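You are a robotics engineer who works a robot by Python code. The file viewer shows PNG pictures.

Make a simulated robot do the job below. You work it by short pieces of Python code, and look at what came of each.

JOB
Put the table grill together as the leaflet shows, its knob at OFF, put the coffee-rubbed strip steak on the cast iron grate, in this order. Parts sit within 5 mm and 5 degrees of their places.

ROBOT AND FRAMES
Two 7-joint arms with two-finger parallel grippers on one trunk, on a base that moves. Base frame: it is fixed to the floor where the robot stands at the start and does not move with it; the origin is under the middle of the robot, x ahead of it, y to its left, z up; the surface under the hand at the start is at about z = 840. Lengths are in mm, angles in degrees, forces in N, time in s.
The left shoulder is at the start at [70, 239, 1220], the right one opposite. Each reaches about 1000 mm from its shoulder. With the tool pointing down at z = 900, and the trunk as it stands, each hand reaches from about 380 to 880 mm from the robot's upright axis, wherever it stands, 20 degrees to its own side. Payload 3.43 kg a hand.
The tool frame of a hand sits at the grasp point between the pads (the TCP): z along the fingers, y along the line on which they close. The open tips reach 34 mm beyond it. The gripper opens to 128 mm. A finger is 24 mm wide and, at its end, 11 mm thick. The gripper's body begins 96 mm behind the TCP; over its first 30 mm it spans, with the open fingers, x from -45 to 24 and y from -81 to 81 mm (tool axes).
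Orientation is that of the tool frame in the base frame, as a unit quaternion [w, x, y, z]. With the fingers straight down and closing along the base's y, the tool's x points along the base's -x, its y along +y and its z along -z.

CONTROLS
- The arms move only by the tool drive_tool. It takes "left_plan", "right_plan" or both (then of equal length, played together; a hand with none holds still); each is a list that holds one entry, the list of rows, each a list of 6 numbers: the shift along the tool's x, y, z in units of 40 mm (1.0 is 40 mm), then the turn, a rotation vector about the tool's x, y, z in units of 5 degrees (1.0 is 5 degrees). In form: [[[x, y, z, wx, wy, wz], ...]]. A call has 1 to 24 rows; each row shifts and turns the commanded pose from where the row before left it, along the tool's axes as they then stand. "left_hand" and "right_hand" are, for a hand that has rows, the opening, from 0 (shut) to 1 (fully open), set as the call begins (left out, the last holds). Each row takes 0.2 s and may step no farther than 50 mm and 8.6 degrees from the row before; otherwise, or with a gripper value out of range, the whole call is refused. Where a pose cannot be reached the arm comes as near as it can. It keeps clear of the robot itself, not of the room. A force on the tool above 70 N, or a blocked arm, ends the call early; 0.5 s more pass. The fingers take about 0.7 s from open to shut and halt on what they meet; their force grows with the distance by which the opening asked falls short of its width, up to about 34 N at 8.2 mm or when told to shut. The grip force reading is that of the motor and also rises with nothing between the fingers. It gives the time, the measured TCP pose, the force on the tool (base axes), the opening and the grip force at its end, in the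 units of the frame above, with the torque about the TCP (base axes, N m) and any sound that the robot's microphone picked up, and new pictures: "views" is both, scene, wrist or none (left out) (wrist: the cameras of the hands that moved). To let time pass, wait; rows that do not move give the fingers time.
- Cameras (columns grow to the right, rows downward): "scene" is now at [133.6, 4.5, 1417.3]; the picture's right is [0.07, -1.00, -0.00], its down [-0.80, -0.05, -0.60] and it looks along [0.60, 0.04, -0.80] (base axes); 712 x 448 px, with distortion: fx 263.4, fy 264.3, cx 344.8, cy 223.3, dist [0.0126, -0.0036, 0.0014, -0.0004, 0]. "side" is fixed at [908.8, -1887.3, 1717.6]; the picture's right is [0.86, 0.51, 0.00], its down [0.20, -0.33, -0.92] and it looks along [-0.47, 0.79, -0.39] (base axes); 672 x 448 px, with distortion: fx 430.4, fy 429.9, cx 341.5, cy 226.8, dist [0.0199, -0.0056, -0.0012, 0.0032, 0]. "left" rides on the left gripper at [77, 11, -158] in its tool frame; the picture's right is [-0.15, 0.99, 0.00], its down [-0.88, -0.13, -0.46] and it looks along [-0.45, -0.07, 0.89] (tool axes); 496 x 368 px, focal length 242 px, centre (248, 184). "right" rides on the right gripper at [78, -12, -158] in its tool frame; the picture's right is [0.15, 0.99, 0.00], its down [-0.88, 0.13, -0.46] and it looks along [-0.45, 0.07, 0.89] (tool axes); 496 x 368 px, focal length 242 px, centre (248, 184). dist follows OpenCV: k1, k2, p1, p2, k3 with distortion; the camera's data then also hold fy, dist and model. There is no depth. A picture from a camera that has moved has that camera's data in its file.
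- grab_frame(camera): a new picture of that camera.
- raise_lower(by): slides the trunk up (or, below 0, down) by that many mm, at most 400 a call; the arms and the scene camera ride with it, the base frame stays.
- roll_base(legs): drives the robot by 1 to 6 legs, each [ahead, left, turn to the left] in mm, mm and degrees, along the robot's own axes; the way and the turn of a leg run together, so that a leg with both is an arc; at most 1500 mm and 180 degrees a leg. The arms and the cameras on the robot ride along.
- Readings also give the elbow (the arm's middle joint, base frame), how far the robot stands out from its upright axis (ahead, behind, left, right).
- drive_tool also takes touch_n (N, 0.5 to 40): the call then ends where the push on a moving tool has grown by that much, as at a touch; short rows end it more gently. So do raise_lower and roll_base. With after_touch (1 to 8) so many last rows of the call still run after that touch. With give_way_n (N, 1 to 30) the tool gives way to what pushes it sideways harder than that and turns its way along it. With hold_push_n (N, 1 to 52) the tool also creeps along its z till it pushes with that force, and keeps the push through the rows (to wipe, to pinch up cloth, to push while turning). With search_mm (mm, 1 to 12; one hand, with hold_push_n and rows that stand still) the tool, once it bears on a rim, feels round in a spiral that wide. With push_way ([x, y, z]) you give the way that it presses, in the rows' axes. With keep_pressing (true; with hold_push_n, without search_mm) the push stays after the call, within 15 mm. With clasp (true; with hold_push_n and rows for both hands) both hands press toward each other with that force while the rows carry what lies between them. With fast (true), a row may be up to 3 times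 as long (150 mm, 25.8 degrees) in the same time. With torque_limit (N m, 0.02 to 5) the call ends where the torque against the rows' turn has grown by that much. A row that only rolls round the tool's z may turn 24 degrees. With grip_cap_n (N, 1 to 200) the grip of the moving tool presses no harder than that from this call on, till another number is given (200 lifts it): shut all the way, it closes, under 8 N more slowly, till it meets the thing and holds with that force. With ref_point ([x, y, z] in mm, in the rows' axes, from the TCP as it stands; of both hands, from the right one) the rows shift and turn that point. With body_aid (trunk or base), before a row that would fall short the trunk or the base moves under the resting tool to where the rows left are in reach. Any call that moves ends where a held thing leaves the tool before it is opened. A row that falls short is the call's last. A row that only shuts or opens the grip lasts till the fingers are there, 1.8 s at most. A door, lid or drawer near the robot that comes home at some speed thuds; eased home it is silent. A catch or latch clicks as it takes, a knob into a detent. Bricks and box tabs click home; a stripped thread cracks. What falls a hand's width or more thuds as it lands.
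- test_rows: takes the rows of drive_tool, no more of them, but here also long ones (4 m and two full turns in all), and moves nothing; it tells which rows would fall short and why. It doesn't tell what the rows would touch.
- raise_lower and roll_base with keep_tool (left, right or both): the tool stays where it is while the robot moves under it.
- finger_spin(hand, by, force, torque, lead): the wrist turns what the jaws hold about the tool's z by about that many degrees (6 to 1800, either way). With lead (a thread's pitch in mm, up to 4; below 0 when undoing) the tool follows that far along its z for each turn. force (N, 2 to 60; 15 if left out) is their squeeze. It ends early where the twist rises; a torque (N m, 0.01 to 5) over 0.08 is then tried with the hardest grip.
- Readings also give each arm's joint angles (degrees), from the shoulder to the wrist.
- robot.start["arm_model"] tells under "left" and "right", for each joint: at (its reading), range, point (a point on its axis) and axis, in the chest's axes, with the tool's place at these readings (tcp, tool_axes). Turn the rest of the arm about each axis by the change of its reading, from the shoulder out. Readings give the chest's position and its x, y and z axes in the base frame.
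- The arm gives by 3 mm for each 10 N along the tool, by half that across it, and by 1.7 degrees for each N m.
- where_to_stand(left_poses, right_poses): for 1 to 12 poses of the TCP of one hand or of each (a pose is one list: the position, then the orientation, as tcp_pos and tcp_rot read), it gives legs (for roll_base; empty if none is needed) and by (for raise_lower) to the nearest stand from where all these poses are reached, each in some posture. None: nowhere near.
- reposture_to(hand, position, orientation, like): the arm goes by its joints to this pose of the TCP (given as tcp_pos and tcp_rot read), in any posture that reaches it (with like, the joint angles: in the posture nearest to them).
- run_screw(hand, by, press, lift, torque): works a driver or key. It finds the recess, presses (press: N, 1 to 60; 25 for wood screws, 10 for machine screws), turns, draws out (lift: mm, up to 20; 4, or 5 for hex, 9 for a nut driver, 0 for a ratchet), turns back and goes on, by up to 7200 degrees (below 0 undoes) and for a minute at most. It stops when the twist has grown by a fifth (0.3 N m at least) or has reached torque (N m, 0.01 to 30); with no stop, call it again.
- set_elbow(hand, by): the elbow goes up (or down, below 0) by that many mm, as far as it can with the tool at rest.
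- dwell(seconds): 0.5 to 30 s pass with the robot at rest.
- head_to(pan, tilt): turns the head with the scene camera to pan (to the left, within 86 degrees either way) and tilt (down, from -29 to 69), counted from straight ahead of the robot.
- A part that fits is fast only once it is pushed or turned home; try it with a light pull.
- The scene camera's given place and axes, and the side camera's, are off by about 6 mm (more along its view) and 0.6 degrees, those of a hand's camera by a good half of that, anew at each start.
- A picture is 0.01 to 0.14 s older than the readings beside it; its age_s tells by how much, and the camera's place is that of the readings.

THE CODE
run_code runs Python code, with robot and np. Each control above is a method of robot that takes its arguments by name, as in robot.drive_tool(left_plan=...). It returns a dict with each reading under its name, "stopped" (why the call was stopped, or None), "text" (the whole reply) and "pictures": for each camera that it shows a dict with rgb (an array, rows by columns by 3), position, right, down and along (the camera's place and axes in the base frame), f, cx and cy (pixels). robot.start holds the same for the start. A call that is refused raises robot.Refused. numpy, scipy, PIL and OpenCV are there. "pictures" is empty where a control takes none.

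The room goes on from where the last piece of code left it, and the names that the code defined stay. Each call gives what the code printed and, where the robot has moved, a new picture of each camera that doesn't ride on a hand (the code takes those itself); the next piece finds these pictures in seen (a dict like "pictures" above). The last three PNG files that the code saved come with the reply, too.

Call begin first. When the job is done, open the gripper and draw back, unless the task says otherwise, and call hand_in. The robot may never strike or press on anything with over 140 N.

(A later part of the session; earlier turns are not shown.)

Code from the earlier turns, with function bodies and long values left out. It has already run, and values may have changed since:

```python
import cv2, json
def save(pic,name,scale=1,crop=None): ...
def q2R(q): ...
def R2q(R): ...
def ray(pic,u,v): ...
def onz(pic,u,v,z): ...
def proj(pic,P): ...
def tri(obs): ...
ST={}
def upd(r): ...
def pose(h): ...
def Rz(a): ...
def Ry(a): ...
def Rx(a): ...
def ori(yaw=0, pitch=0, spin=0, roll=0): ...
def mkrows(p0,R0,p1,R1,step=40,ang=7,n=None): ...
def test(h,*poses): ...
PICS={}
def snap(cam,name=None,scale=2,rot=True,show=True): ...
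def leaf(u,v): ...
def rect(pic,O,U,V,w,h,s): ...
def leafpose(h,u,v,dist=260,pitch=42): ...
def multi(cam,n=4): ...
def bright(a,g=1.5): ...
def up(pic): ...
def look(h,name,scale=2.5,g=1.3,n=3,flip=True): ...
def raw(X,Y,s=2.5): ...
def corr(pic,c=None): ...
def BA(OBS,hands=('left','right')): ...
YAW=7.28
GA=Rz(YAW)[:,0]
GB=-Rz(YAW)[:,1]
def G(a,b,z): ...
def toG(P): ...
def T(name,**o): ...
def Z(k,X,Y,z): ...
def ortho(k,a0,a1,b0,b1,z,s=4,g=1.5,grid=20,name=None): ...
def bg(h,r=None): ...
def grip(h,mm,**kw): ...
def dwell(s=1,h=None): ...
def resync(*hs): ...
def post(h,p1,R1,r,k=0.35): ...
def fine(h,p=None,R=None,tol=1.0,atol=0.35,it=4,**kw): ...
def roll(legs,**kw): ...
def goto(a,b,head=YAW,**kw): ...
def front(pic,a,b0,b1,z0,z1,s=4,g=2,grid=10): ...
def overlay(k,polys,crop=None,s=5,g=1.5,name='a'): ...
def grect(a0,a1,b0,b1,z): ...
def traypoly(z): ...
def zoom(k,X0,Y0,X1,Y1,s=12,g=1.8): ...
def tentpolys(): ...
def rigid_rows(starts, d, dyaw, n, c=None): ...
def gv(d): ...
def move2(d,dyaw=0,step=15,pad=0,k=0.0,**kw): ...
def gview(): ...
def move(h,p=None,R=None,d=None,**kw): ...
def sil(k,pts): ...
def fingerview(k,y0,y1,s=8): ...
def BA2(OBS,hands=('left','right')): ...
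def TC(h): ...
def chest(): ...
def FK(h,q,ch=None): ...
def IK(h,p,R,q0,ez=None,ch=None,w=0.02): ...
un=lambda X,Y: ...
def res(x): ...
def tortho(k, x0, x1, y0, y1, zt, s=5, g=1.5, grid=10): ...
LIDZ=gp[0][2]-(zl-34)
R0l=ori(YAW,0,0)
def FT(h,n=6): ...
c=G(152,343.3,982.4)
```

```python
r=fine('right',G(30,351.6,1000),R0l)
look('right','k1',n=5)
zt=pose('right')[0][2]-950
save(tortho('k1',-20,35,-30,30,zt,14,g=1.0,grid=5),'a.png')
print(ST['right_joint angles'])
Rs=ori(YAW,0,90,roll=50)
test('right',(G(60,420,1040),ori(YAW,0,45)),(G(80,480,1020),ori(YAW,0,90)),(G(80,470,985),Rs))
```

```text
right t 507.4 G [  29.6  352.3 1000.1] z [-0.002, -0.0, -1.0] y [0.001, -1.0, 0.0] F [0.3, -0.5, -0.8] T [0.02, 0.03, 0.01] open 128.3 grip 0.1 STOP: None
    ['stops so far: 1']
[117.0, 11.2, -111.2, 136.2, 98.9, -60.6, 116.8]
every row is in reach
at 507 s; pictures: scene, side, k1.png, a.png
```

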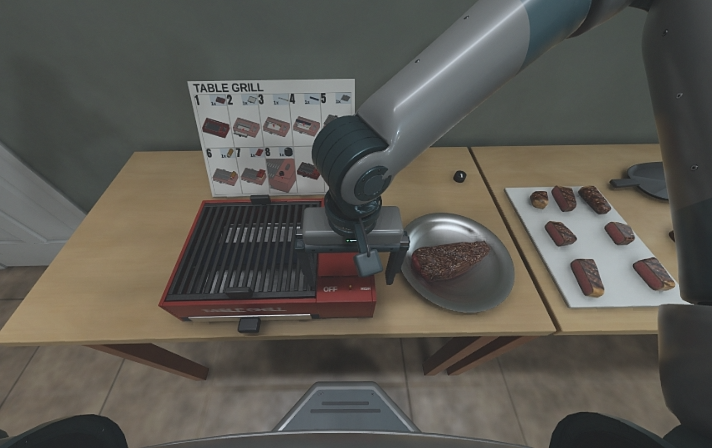

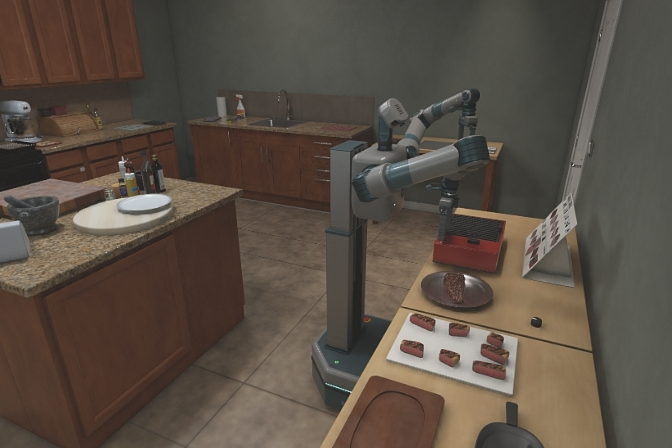

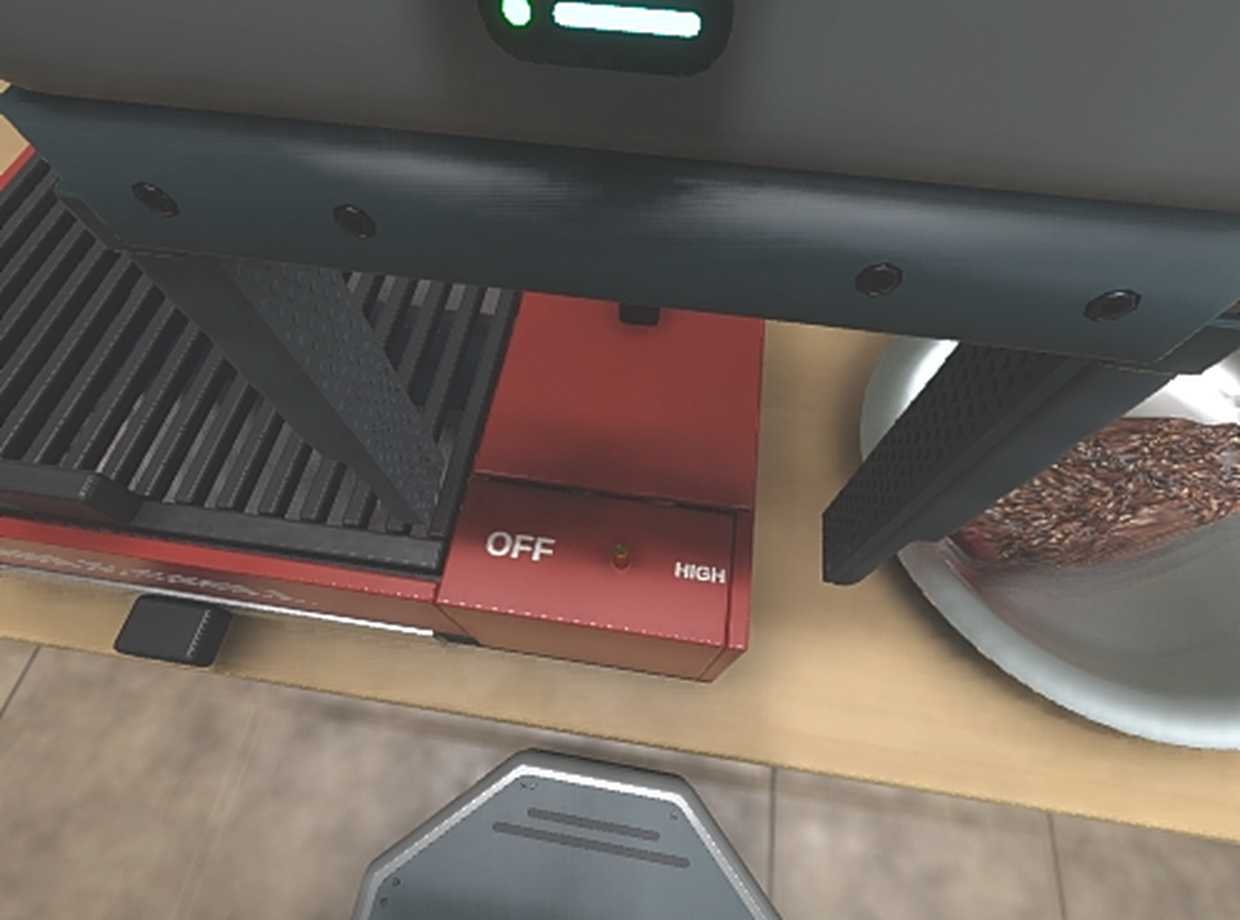

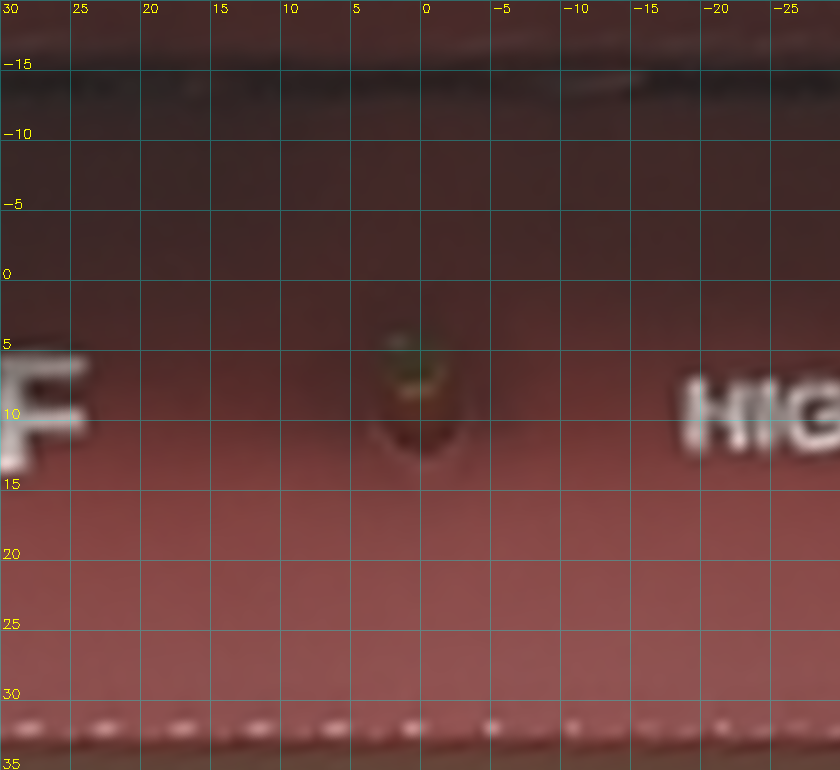

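```python
r=move('right',G(40,380,1050),R0l)
r=move('right',G(80,480,1040),ori(YAW,0,90)); print(ST['right_joint angles'],toG(ST['right_elbow']))
r=move('right',G(80,470,1010),ori(YAW,0,90,roll=25)); print(ST['right_joint angles'],toG(ST['right_elbow']))
if toG(ST['right_elbow'])[2]>1150:
    r=move('right',G(80,465,990),Rs); print(ST['right_joint angles'],toG(ST['right_elbow']))
look('right','k2',n=5)
```

```text
right t 508.4 G [  41.5  378.  1050.4] z [-0.004, -0.002, -1.0] y [0.003, -1.0, 0.002] F [0.3, 0.1, 0.3] T [0.03, -0.03, 0.01] open 128.3 grip 0.0 STOP: None
    ['stops so far: 1']
right t 511.6 G [  81.5  480.2 1040.2] z [-0.001, -0.001, -1.0] y [-1.0, 0.005, 0.001] F [-0.6, 0.7, 0.1] T [0.01, -0.01, -0.05] open 128.3 grip 0.0 STOP: None
    ['stops so far: 1']
[113.6, 37.1, -104.9, 137.4, 102.7, -76.2, 5.1] [  78.1  815.3 1348.8]
right t 513.0 G [  78.9  470.  1010.2] z [-0.004, -0.42, -0.908] y [-1.0, 0.007, 0.001] F [-0.4, -1.0, -0.7] T [0.01, 0.0, 0.0] open 128.3 grip 0.1 STOP: None
    ['stops so far: 1']
[101.8, 53.1, -101.8, 140.8, 94.8, -58.2, -5.2] [  21.   901.9 1267.3]
right t 514.5 G [ 79.2 464.4 990.1] z [0.004, -0.765, -0.644] y [-1.0, -0.002, -0.003] F [-0.3, -0.1, 0.5] T [-0.0, 0.01, 0.01] open 128.3 grip 0.0 STOP: None
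    ['stops so far: 1']
[87.6, 65.6, -100.9, 138.2, 102.5, -35.6, -30.6] [ -53.6  954.2 1194.9]
at 515 s; pictures: scene, side, k2.png
```

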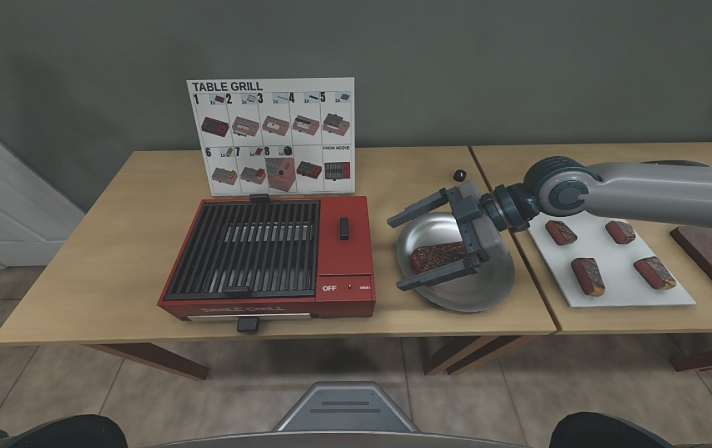

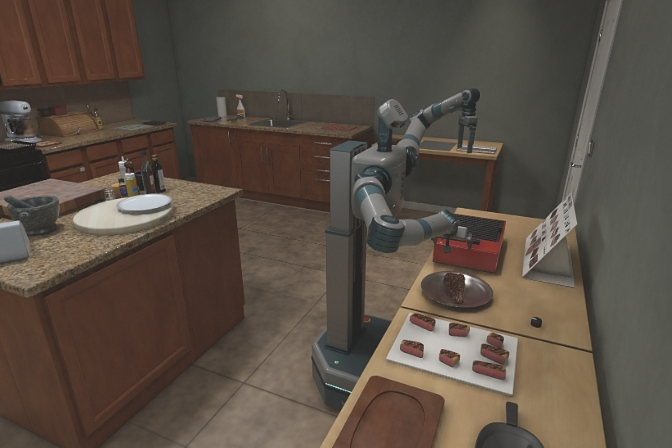

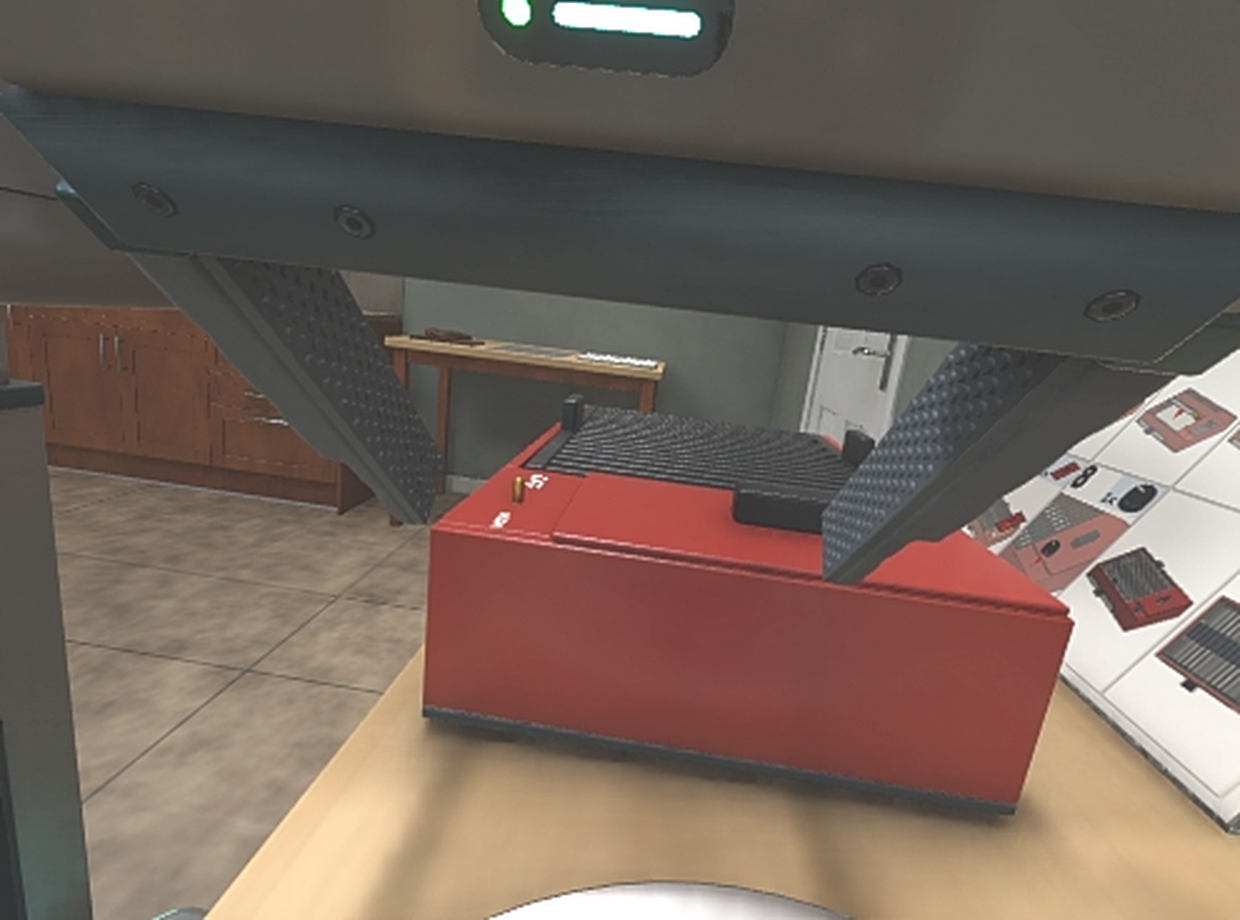

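```python
p=PICS['k2']; im=bright(up(p),1.3)
x0,y0=480/2.5,455/2.5
crop=im[182:222,192:252]; save(crop,'a.png',16)
T('stem top',k2=(518,478),l6=(611.5,764.5),k1=(622,551))
T('stem base',k2=(517,502),l6=(611.5,764.5),k1=(621,563))
T('lid front right',k2=(553,535),l6=(737,708),k1=(751,509))
T('body front right',k2=(432,529),l6=(734,862),k1=(748,648))
r=move('right',G(90,480,1040),ori(YAW,0,90))
test('right',(G(300,640,1020),ori(YAW,0,90)),(G(421,700,960),ori(YAW,0,85)),(G(421,700,878),ori(YAW,0,85)))
```

```text
stem top G [ 23.2 351.8 951.9] base [ 406.6 -189.   951.9] [0.3, 0.7, 0.7]
stem base G [ 23.2 351.5 939.6] base [ 406.6 -188.8  939.6] [0.1, 0.6, 0.6]
lid front right G [ 49.8 396.3 942.6] base [ 438.6 -229.8  942.6] [0.3, 0.8, 0.8]
body front right G [ -0.1 398.7 938.7] base [ 389.4 -238.5  938.7] [0.2, 0.7, 0.6]
right t 516.7 G [  89.9  482.9 1040.9] z [-0.001, -0.002, -1.0] y [-1.0, 0.0, 0.001] F [0.2, -0.1, 0.2] T [-0.0, 0.01, 0.02] open 128.3 grip 0.1 STOP: None
    ['stops so far: 1']
every row is in reach
at 517 s; pictures: scene, side, a.png
```

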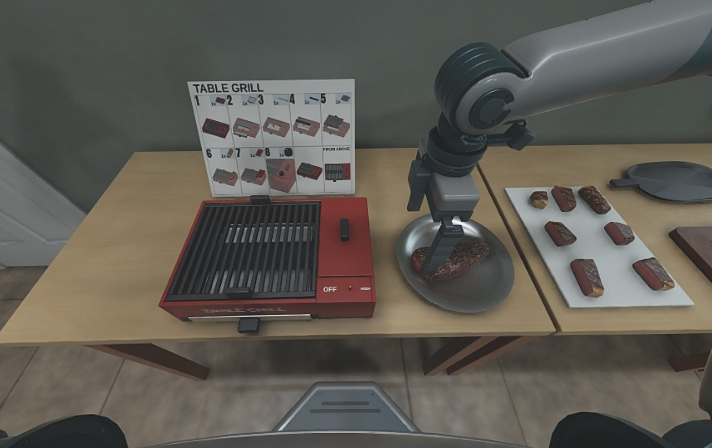

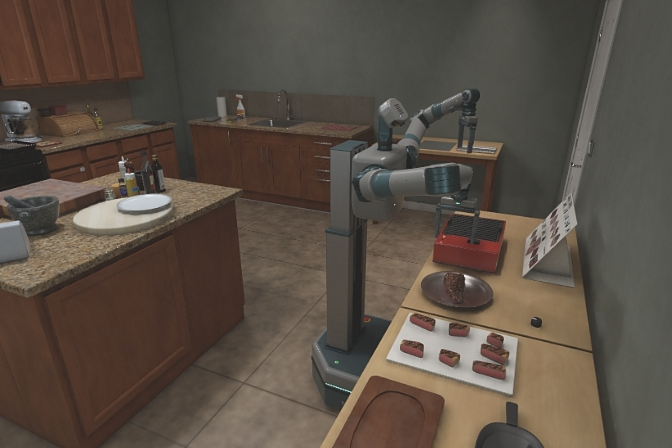

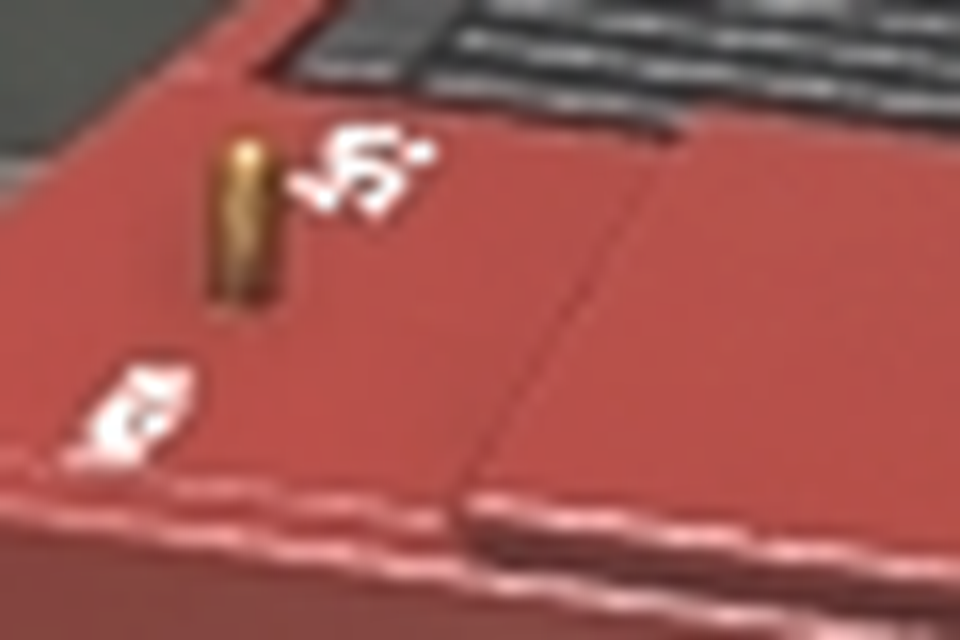

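```python
R90=ori(YAW,0,90)
r=move('right',G(300,640,1020),R90); print(ST['right_joint angles'],toG(ST['right_elbow']))
r=move('right',G(421,650,960),R90); print(ST['right_joint angles'],toG(ST['right_elbow']))
r=fine('right',G(421,635,925),R90); print(ST['right_joint angles'],toG(ST['right_elbow']))
look('right','k3',n=5)
r=fine('right',G(421,700,925),R90); print(ST['right_joint angles'],toG(ST['right_elbow']))
look('right','k4',n=5)
```

```text
right t 518.8 G [ 300.9  638.8 1018.9] z [-0.005, -0.003, -1.0] y [-1.0, 0.0, 0.005] F [0.0, 0.0, -0.1] T [-0.02, -0.04, 0.02] open 128.3 grip 0.1 STOP: None
    ['stops so far: 1']
[106.1, 46.4, -108.1, 97.8, 100.3, -82.3, -42.0] [  52.4  868.7 1296.6]
right t 520.4 G [420.9 649.6 959.9] z [0.002, -0.001, -1.0] y [-1.0, -0.001, -0.002] F [0.9, 0.2, -0.3] T [-0.04, 0.0, 0.01] open 128.3 grip 0.0 STOP: None
    ['stops so far: 1']
[96.5, 34.0, -106.8, 67.5, 100.1, -79.8, -59.2] [ 115.   796.2 1250.7]
right t 521.8 G [420.2 635.2 924.6] z [0.002, -0.001, -1.0] y [-1.0, -0.001, -0.002] F [0.3, -0.4, -0.7] T [0.04, -0.0, -0.01] open 128.3 grip 0.0 STOP: None
    ['stops so far: 1']
[95.0, 32.5, -109.1, 67.6, 100.2, -76.3, -57.8] [ 123.8  784.4 1236. ]
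right t 524.0 G [421.1 699.7 924.3] z [0.0, 0.0, -1.0] y [-1.0, 0.0, 0.0] F [-0.4, -0.8, 0.1] T [-0.02, 0.02, 0.02] open 128.3 grip 0.0 STOP: None
    ['stops so far: 1']
[95.1, 36.7, -109.5, 64.6, 100.9, -76.7, -65.0] [ 104.3  811.7 1233.2]
at 524 s; pictures: scene, side, k3.png, k4.png
```

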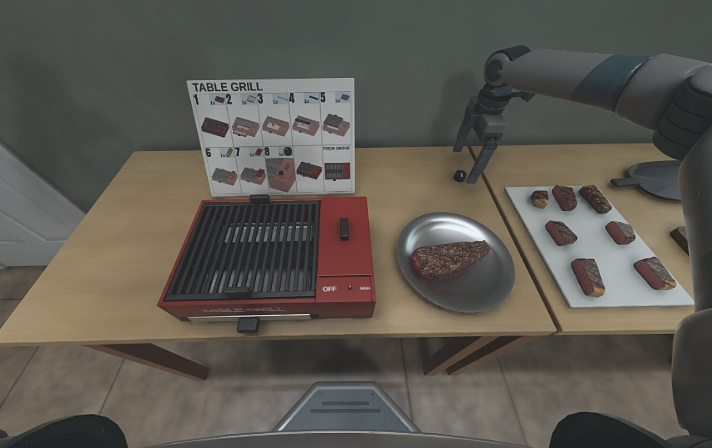

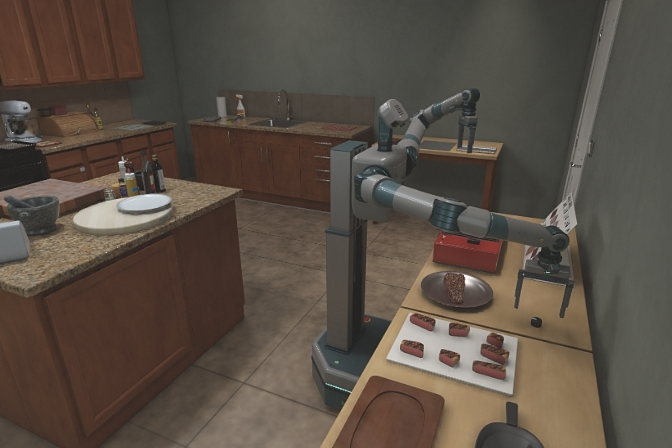

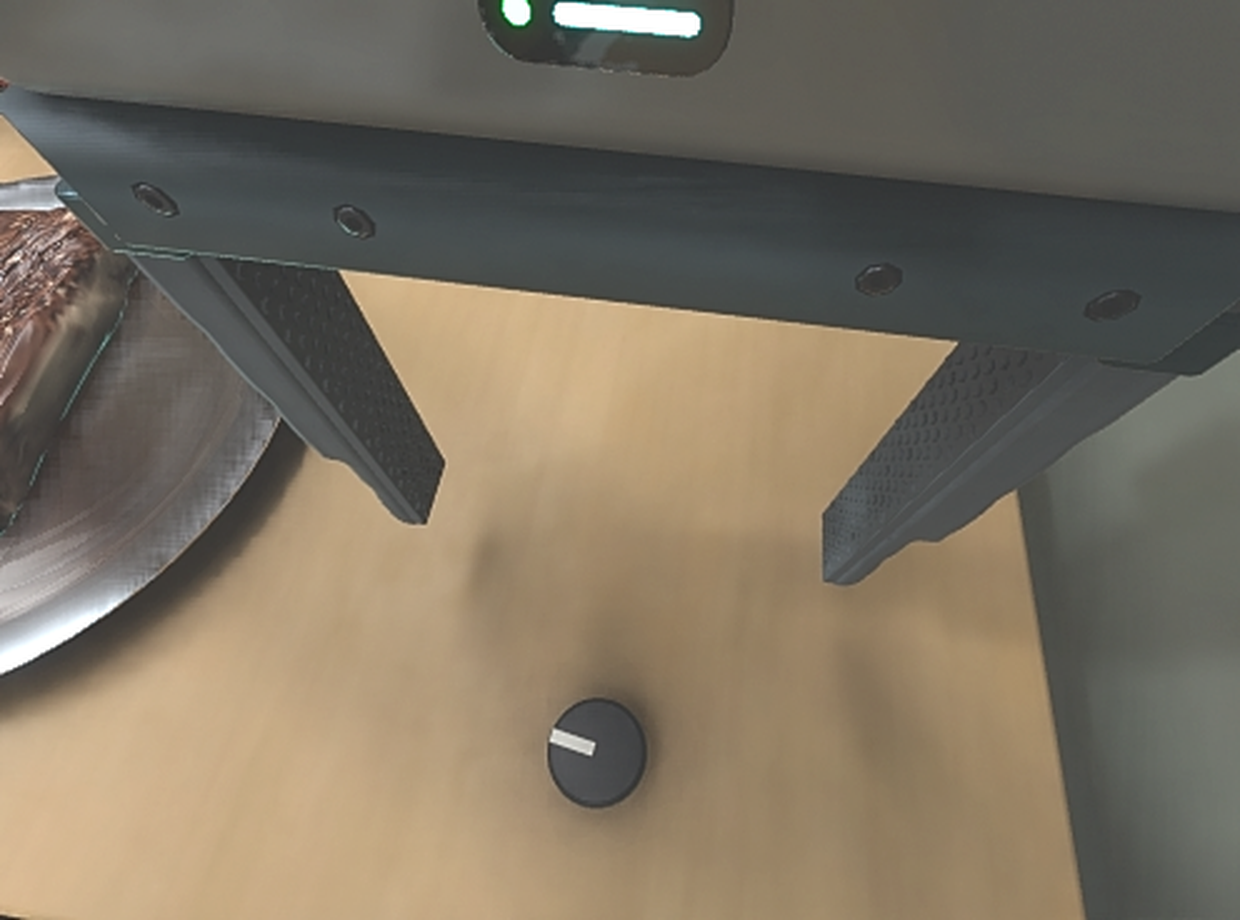

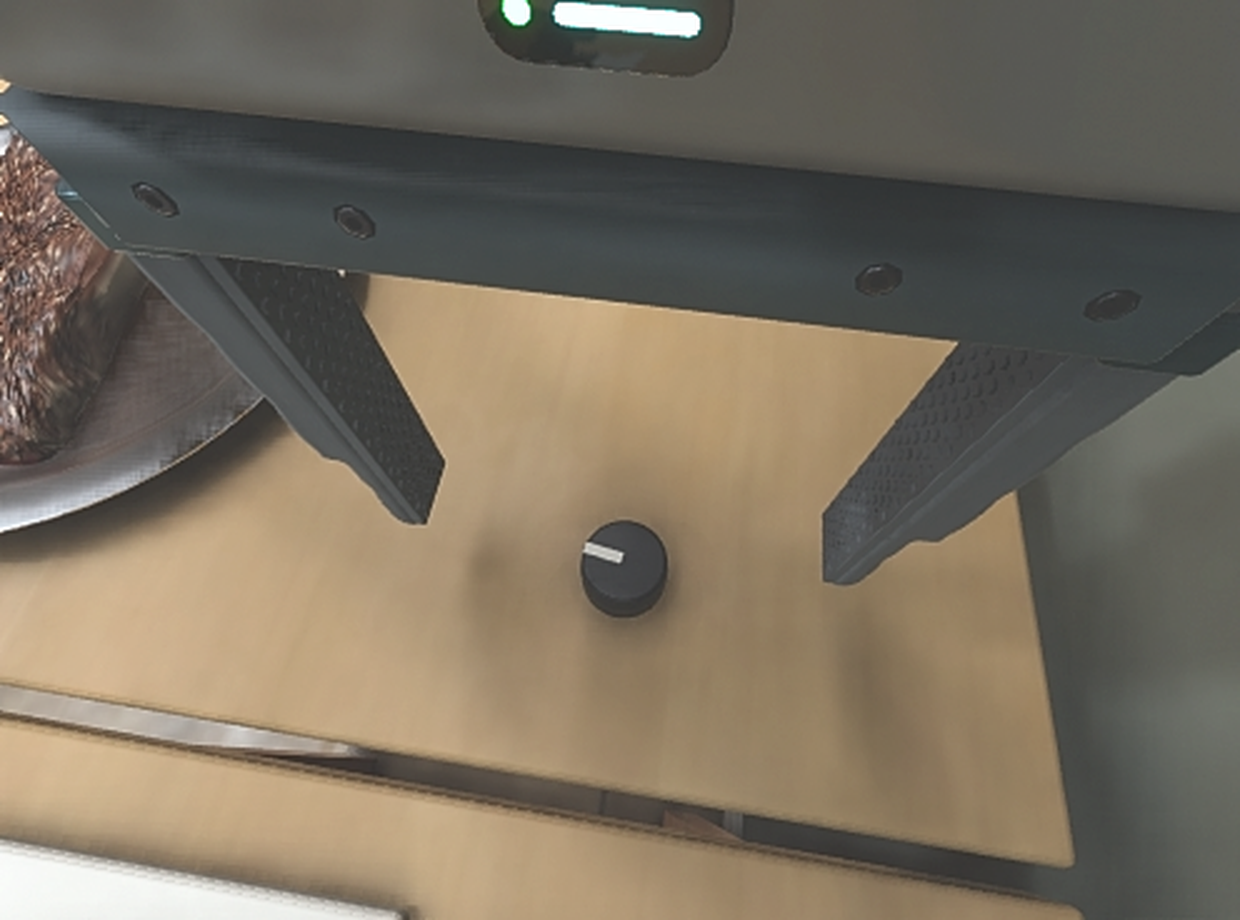

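```python
A=T('ptr in',k3=(594,750),k4=(622,557.5))
B=T('ptr out',k3=(551,734),k4=(585,546.5))
def plane_img(k,c,half,s=10):
    pic=corr(PICS[k]); pic=dict(pic); pic['cx']-=.5; pic['cy']-=.5
    g=toG(c)
    return rect(pic,G(g[0]+half,g[1]-half,g[2]),GB,-GA,2*half,2*half,s)
def ptr(im,s=10,half=25):
    gr=im.astype(float).min(2)
    yy,xx=np.mgrid[:gr.shape[0],:gr.shape[1]]
    rr=np.hypot(xx-half*s,yy-half*s)/s
    m=(gr>130)&(rr<20)
    n,lab=cv2.connectedComponents(m.astype(np.uint8))
    best=max(range(1,n),key=lambda i:((lab==i)&(rr<12)).sum()); m=lab==best
    P=np.stack([-(yy[m]-half*s)/s,(xx[m]-half*s)/s],1); c=P.mean(0); w,v=np.linalg.eigh(np.cov((P-c).T)); d=v[:,1]*np.sign(v[:,1]@c)
    return c,np.degrees(np.arctan2(-d[1],d[0])),np.sqrt(12*w)
ims=[]
for k in('k3','k4'):
    im=plane_img(k,G(421,700,toG(A)[2]),25); print(k,ptr(im)); 
    dk=(im.astype(float)[...,0]<85); yy,xx=np.nonzero(dk); print('dark a',421+25-yy.max()/10,421+25-yy.min()/10,'b',675+xx.min()/10,675+xx.max()/10)
    ims.append(bright(im,1.4))
save(np.hstack(ims),'a.png')
```

```text
ptr in G [422.3 704.1 858.5] base [ 847.2 -487.9  858.5] [0.2, 0.2]
ptr out G [407.6 701.5 857.1] base [ 832.2 -487.2  857.1] [0.0, 0.0]
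k3 (array([-5.9,  2.9]), np.float64(171.37152051559858), array([ 3.8, 14.3]))
dark a 407.3 443.8 b 683.6 720.7
k4 (array([-6. ,  3.3]), np.float64(171.00898494290706), array([ 3.6, 14.1]))
dark a 407.2 443.3 b 688.9 724.9
at 524 s; pictures: a.png
```

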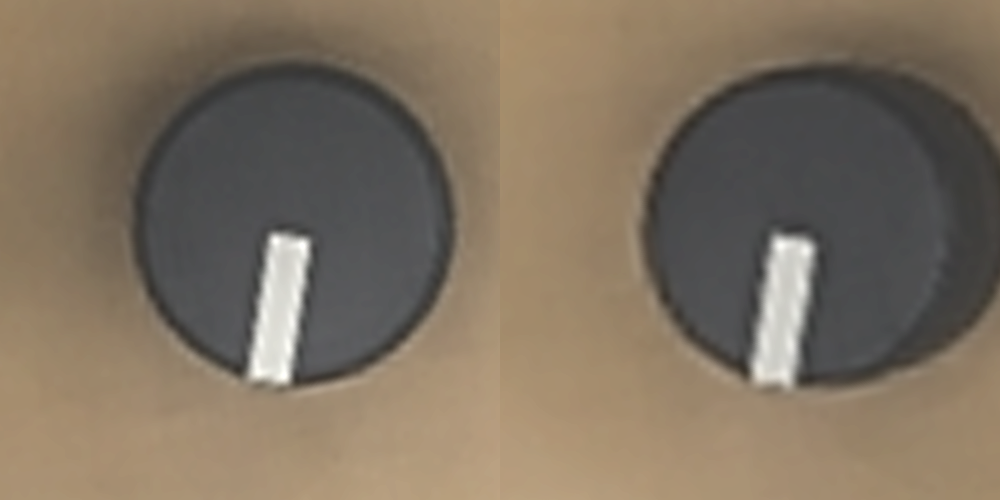

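```python
Rk=ori(YAW,0,81.2)
r=move('right',G(423.6,704.5,905),Rk,hand=60/128)
r=move('right',G(423.6,704.5,880),Rk,step=8,touch_n=4)
r=fine('right',G(423.6,704.5,879),Rk,tol=0.7)
look('right','k5',n=5)
zt=pose('right')[0][2]-860
save(tortho('k5',-30,30,-40,40,zt,12,g=1.4,grid=5),'a.png')
A=T('ptr in',k3=(594,750),k4=(622,557.5))
```

```text
right t 525.0 G [422.8 706.4 904.1] z [-0.003, 0.002, -1.0] y [-0.989, -0.149, 0.003] F [0.0, -0.3, -1.1] T [-0.01, 0.02, 0.0] open 60.0 grip 0.1 STOP: None
    ['stops so far: 1']
right t 526.4 G [422.2 705.1 879.9] z [-0.003, 0.002, -1.0] y [-0.989, -0.149, 0.003] F [1.0, 0.0, -1.0] T [-0.03, 0.01, 0.01] open 60.0 grip 0.1 STOP: None
    ['stops so far: 1']
right t 527.0 G [423.6 704.2 878.6] z [-0.003, 0.002, -1.0] y [-0.989, -0.149, 0.003] F [0.4, 0.2, -0.8] T [0.0, -0.01, 0.01] open 60.0 grip 0.0 STOP: None
    ['stops so far: 1']
ptr in G [422.3 704.1 858.5] base [ 847.2 -487.9  858.5] [0.2, 0.2]
at 527 s; pictures: scene, side, k5.png, a.png
```

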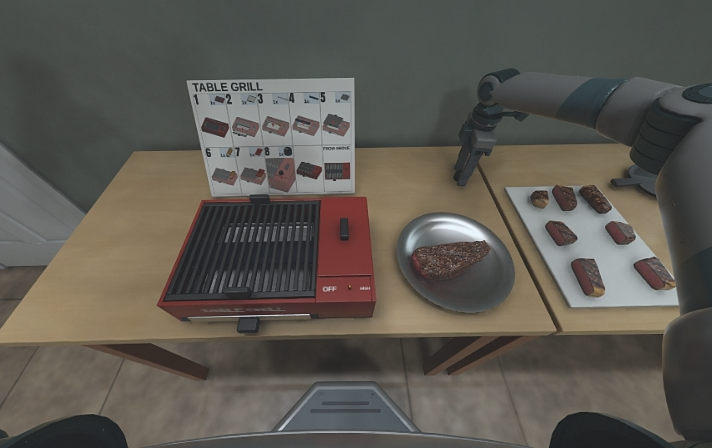

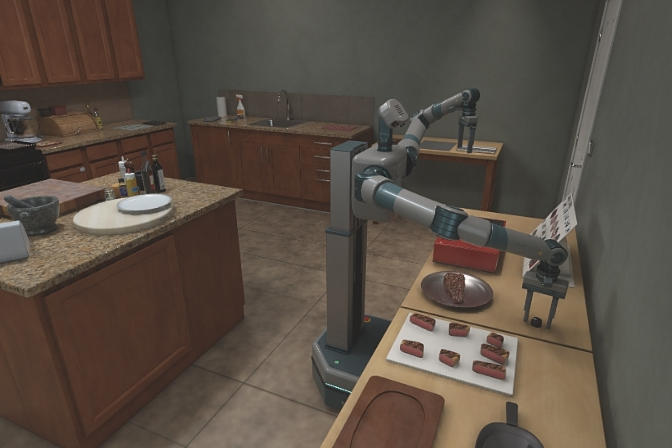

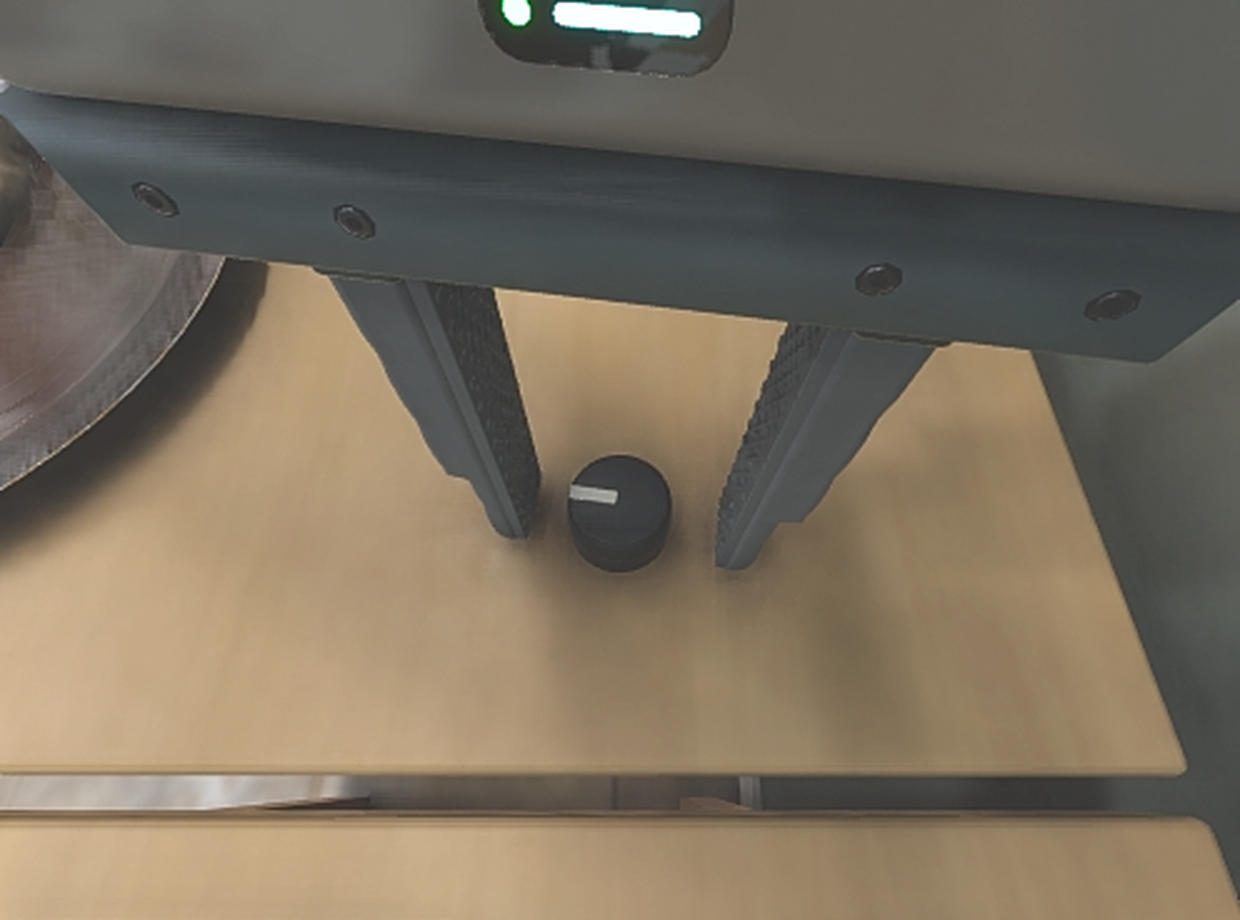

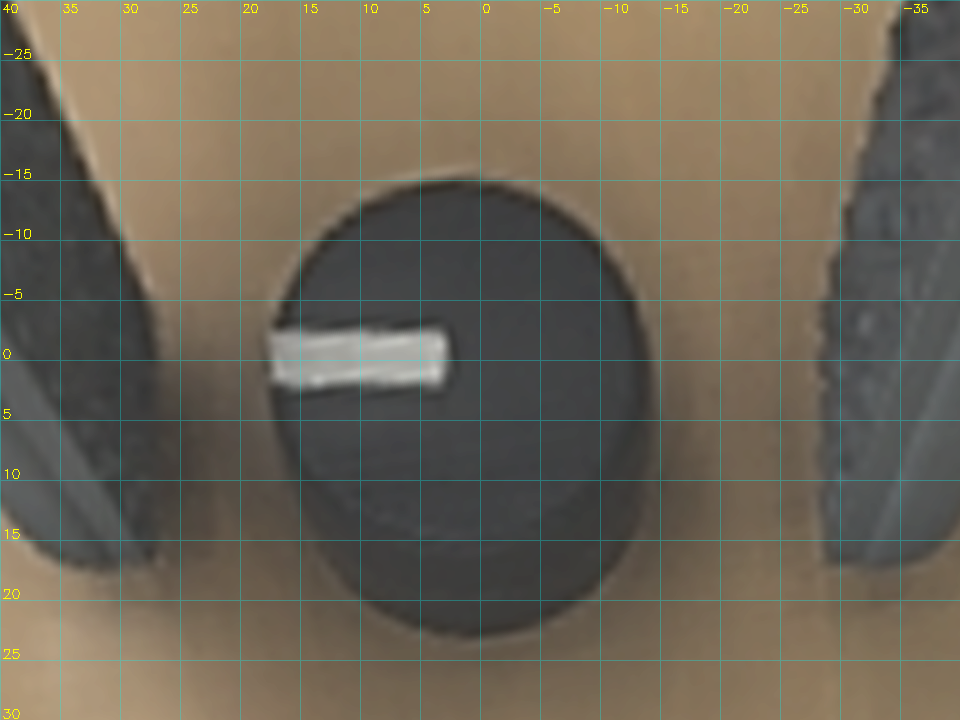

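```python
p0,Rr=pose('right')
r=fine('right',p0+Rr@np.array([0.3,1.7,1.5]),Rk,tol=0.6)
grip('right',36)
grip('right',0,grip_cap_n=8)
grip('right',0,grip_cap_n=200)
FT('right',2)
KP=pose('right')
look('right','k6',n=5)
zt=pose('right')[0][2]-860; KZ=zt; print(KZ)
save(tortho('k6',-30,30,-40,40,zt,12,g=1.4,grid=5),'a.png')
r=move('right',d=[0,0,30],step=10)
look('right','k7',n=5)
save(tortho('k7',-30,30,-40,40,zt,12,g=1.4,grid=5),'b.png')
```

```text
right t 529.5 G [421.4 703.4 878.3] z [0.004, -0.001, -1.0] y [-0.988, -0.155, -0.004] F [0.2, -0.5, -0.7] T [-0.01, -0.01, 0.0] open 60.0 grip 0.0 STOP: None
    ['stops so far: 1']
right t 530.2 G [421.4 703.8 878.5] z [0.003, 0.0, -1.0] y [-0.988, -0.155, -0.003] F [0.2, 0.2, 0.3] T [-0.03, 0.01, 0.02] open 35.8 grip 0.1 STOP: None
    ['stops so far: 1']
right t 531.0 G [421.6 703.1 878.4] z [0.003, 0.0, -1.0] y [-0.988, -0.155, -0.003] F [0.3, 0.1, 0.2] T [0.01, -0.01, 0.0] open 33.5 grip 9.7 STOP: None
    ['stops so far: 1']
right t 531.5 G [421.8 703.4 878.5] z [0.001, 0.002, -1.0] y [-0.988, -0.155, -0.001] F [0.4, -0.1, -0.1] T [0.03, -0.01, 0.0] open 32.9 grip 31.5 STOP: None
    ['stops so far: 1']
G [421.8 703.4 878.5] F [ 0.   0.2 -0. ] T [0. 0. 0.]
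18.5
right t 533.7 G [421.4 704.1 908. ] z [0.001, 0.002, -1.0] y [-0.988, -0.155, -0.001] F [-0.8, -0.6, 0.1] T [-0.03, -0.01, -0.03] open 32.9 grip 32.6 STOP: None
    ['stops so far: 1']
at 534 s; pictures: scene, side, a.png, k7.png, b.png
```

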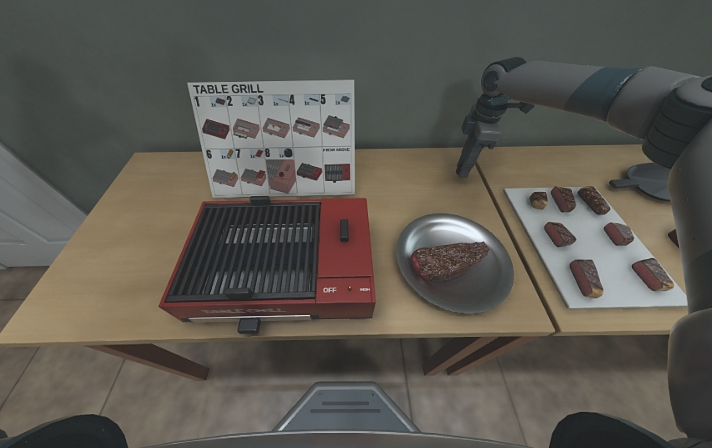

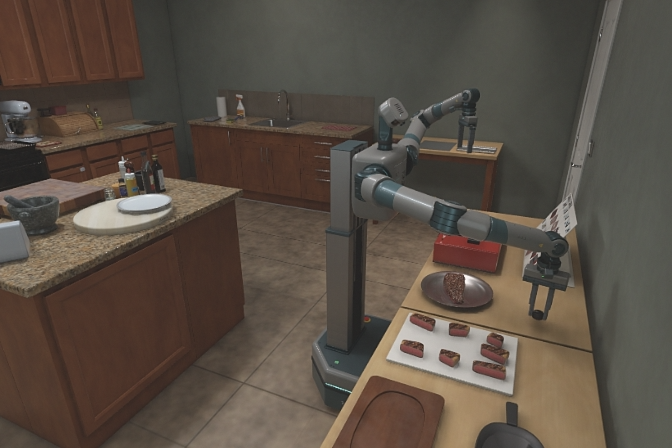

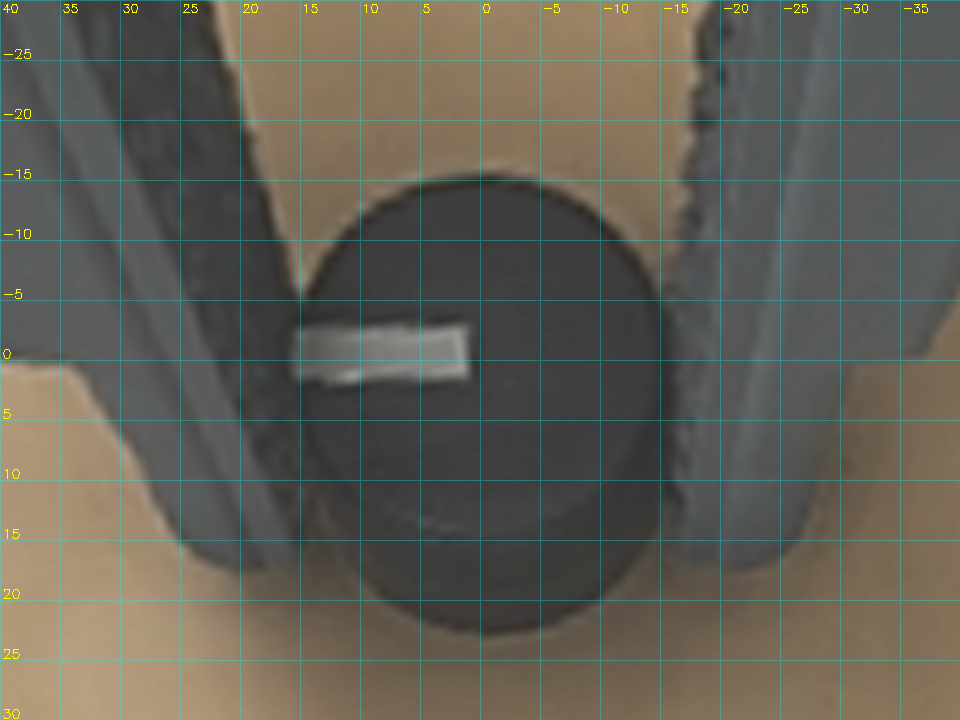

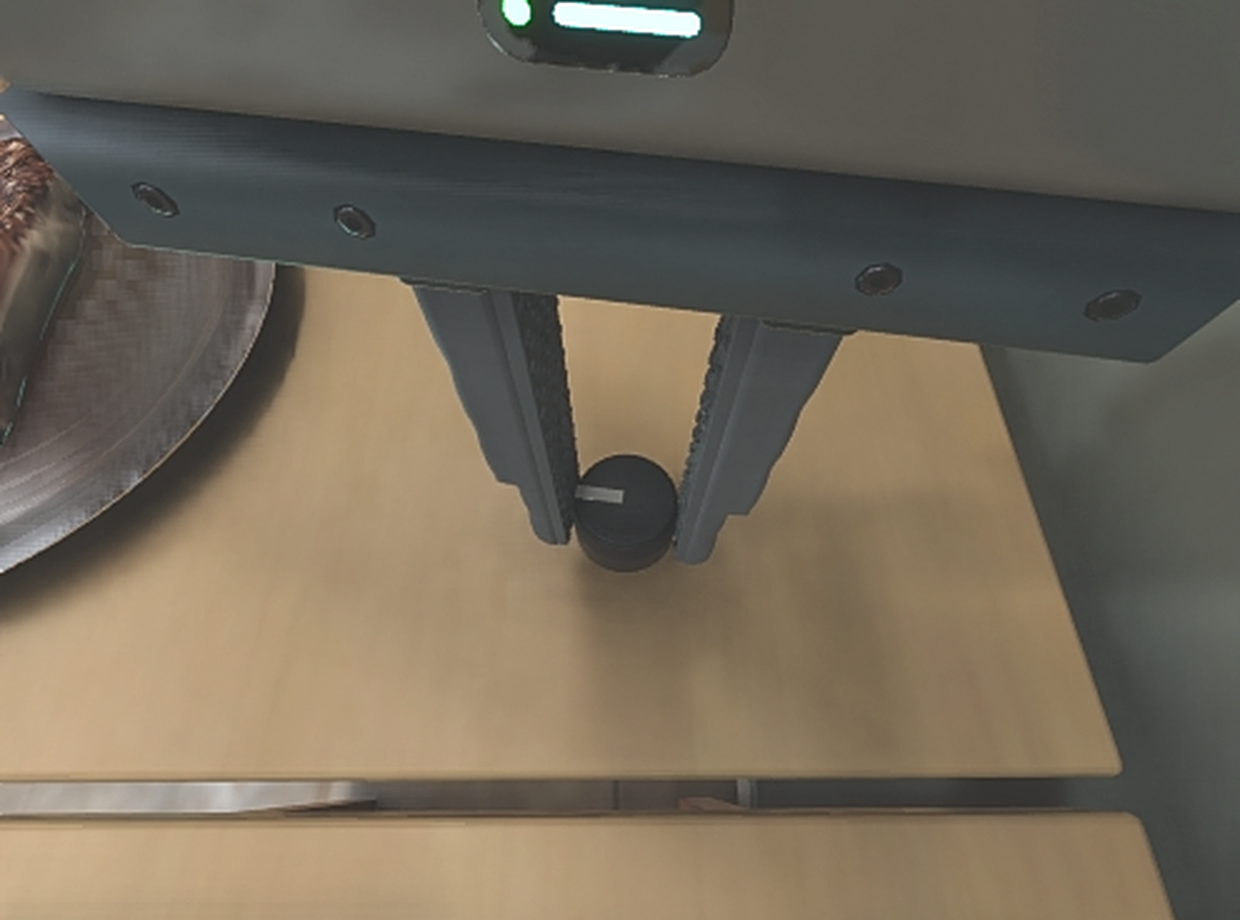

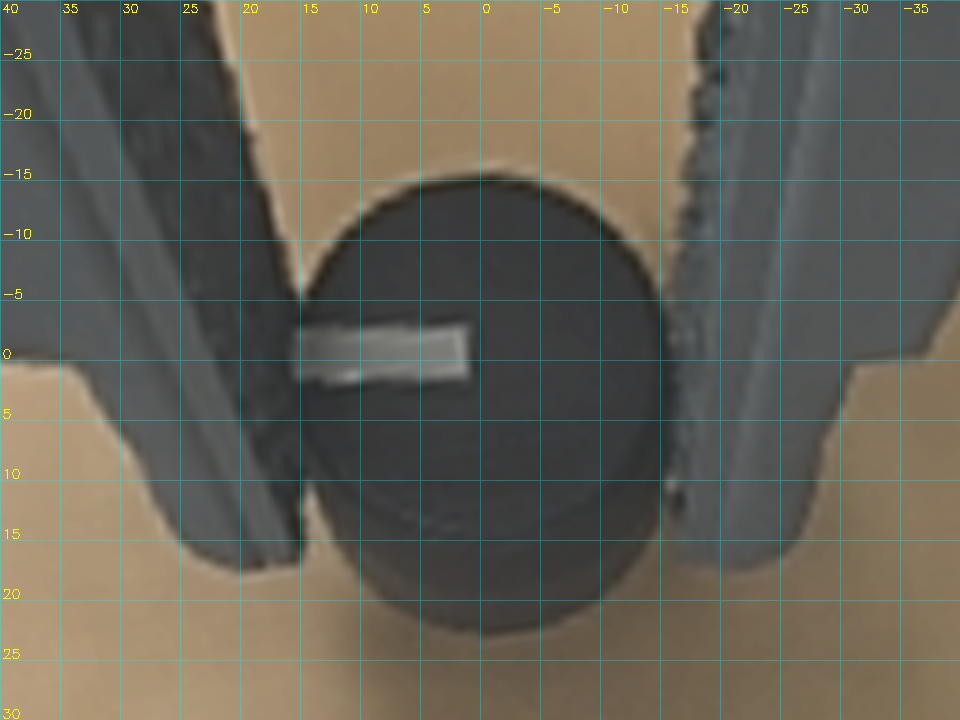

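```python
r=move('right',G(400,680,1010),Rk)
r=move('right',G(150,520,1040),ori(YAW,0,45)); print(ST['right_joint angles'],toG(ST['right_elbow']))
r=move('right',G(23.2,351.7,1045),R0l); print(ST['right_joint angles'],toG(ST['right_elbow']))
r=fine('right',G(23.2,351.7,1045),R0l)
look('right','k8',n=5)
zt=pose('right')[0][2]-952
save(tortho('k8',-30,35,-55,65,zt,9,g=1.4,grid=5),'a.png')
r=move('right',G(23.2,351.7,1000),R0l,step=15,touch_n=4)
r=fine('right',G(23.2,351.7,995),R0l,tol=0.6)
look('right','k9',n=5)
zt=pose('right')[0][2]-940
save(tortho('k9',-30,35,-55,65,zt,9,g=1.4,grid=5),'b.png')
```

```text
right t 534.9 G [ 401.8  680.1 1010.1] z [0.001, 0.002, -1.0] y [-0.988, -0.155, -0.001] F [0.8, -0.6, 0.2] T [-0.02, -0.01, 0.0] open 32.9 grip 32.3 STOP: None
    ['stops so far: 1']
right t 537.1 G [ 149.5  519.4 1039.7] z [-0.001, 0.003, -1.0] y [-0.704, -0.71, -0.001] F [-0.0, 0.2, -0.4] T [-0.01, -0.0, 0.01] open 32.9 grip 31.9 STOP: None
    ['stops so far: 1']
[113.0, 41.9, -108.1, 127.2, 102.2, -78.1, 35.5] [  57.2  844.6 1341. ]
right t 539.1 G [  23.1  352.8 1045.9] z [-0.004, -0.004, -1.0] y [0.001, -1.0, 0.004] F [0.8, -0.3, -0.1] T [-0.01, 0.01, -0.03] open 32.9 grip 31.3 STOP: None
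    ['stops so far: 1']
[118.3, 13.8, -104.0, 136.2, 105.4, -65.8, 114.7] [ 121.5  652.4 1413.7]
right t 540.7 G [  23.4  351.4 1045.6] z [0.002, 0.0, -1.0] y [-0.001, -1.0, -0.0] F [0.3, 0.6, -0.3] T [0.01, 0.0, 0.0] open 32.9 grip 32.6 STOP: None
    ['stops so far: 1']
right t 543.0 G [  24.4  349.8 1002.4] z [0.002, 0.0, -1.0] y [-0.001, -1.0, -0.0] F [-0.5, 0.3, -0.8] T [-0.01, 0.06, 0.03] open 32.9 grip 32.3 STOP: None
    ['stops so far: 1']
right t 545.1 G [ 23.3 352.1 995.2] z [-0.002, -0.002, -1.0] y [-0.003, -1.0, 0.002] F [0.2, -0.1, -0.9] T [0.02, 0.02, 0.02] open 32.9 grip 32.2 STOP: None
    ['stops so far: 1']
at 545 s; pictures: scene, side, a.png, k9.png, b.png
```

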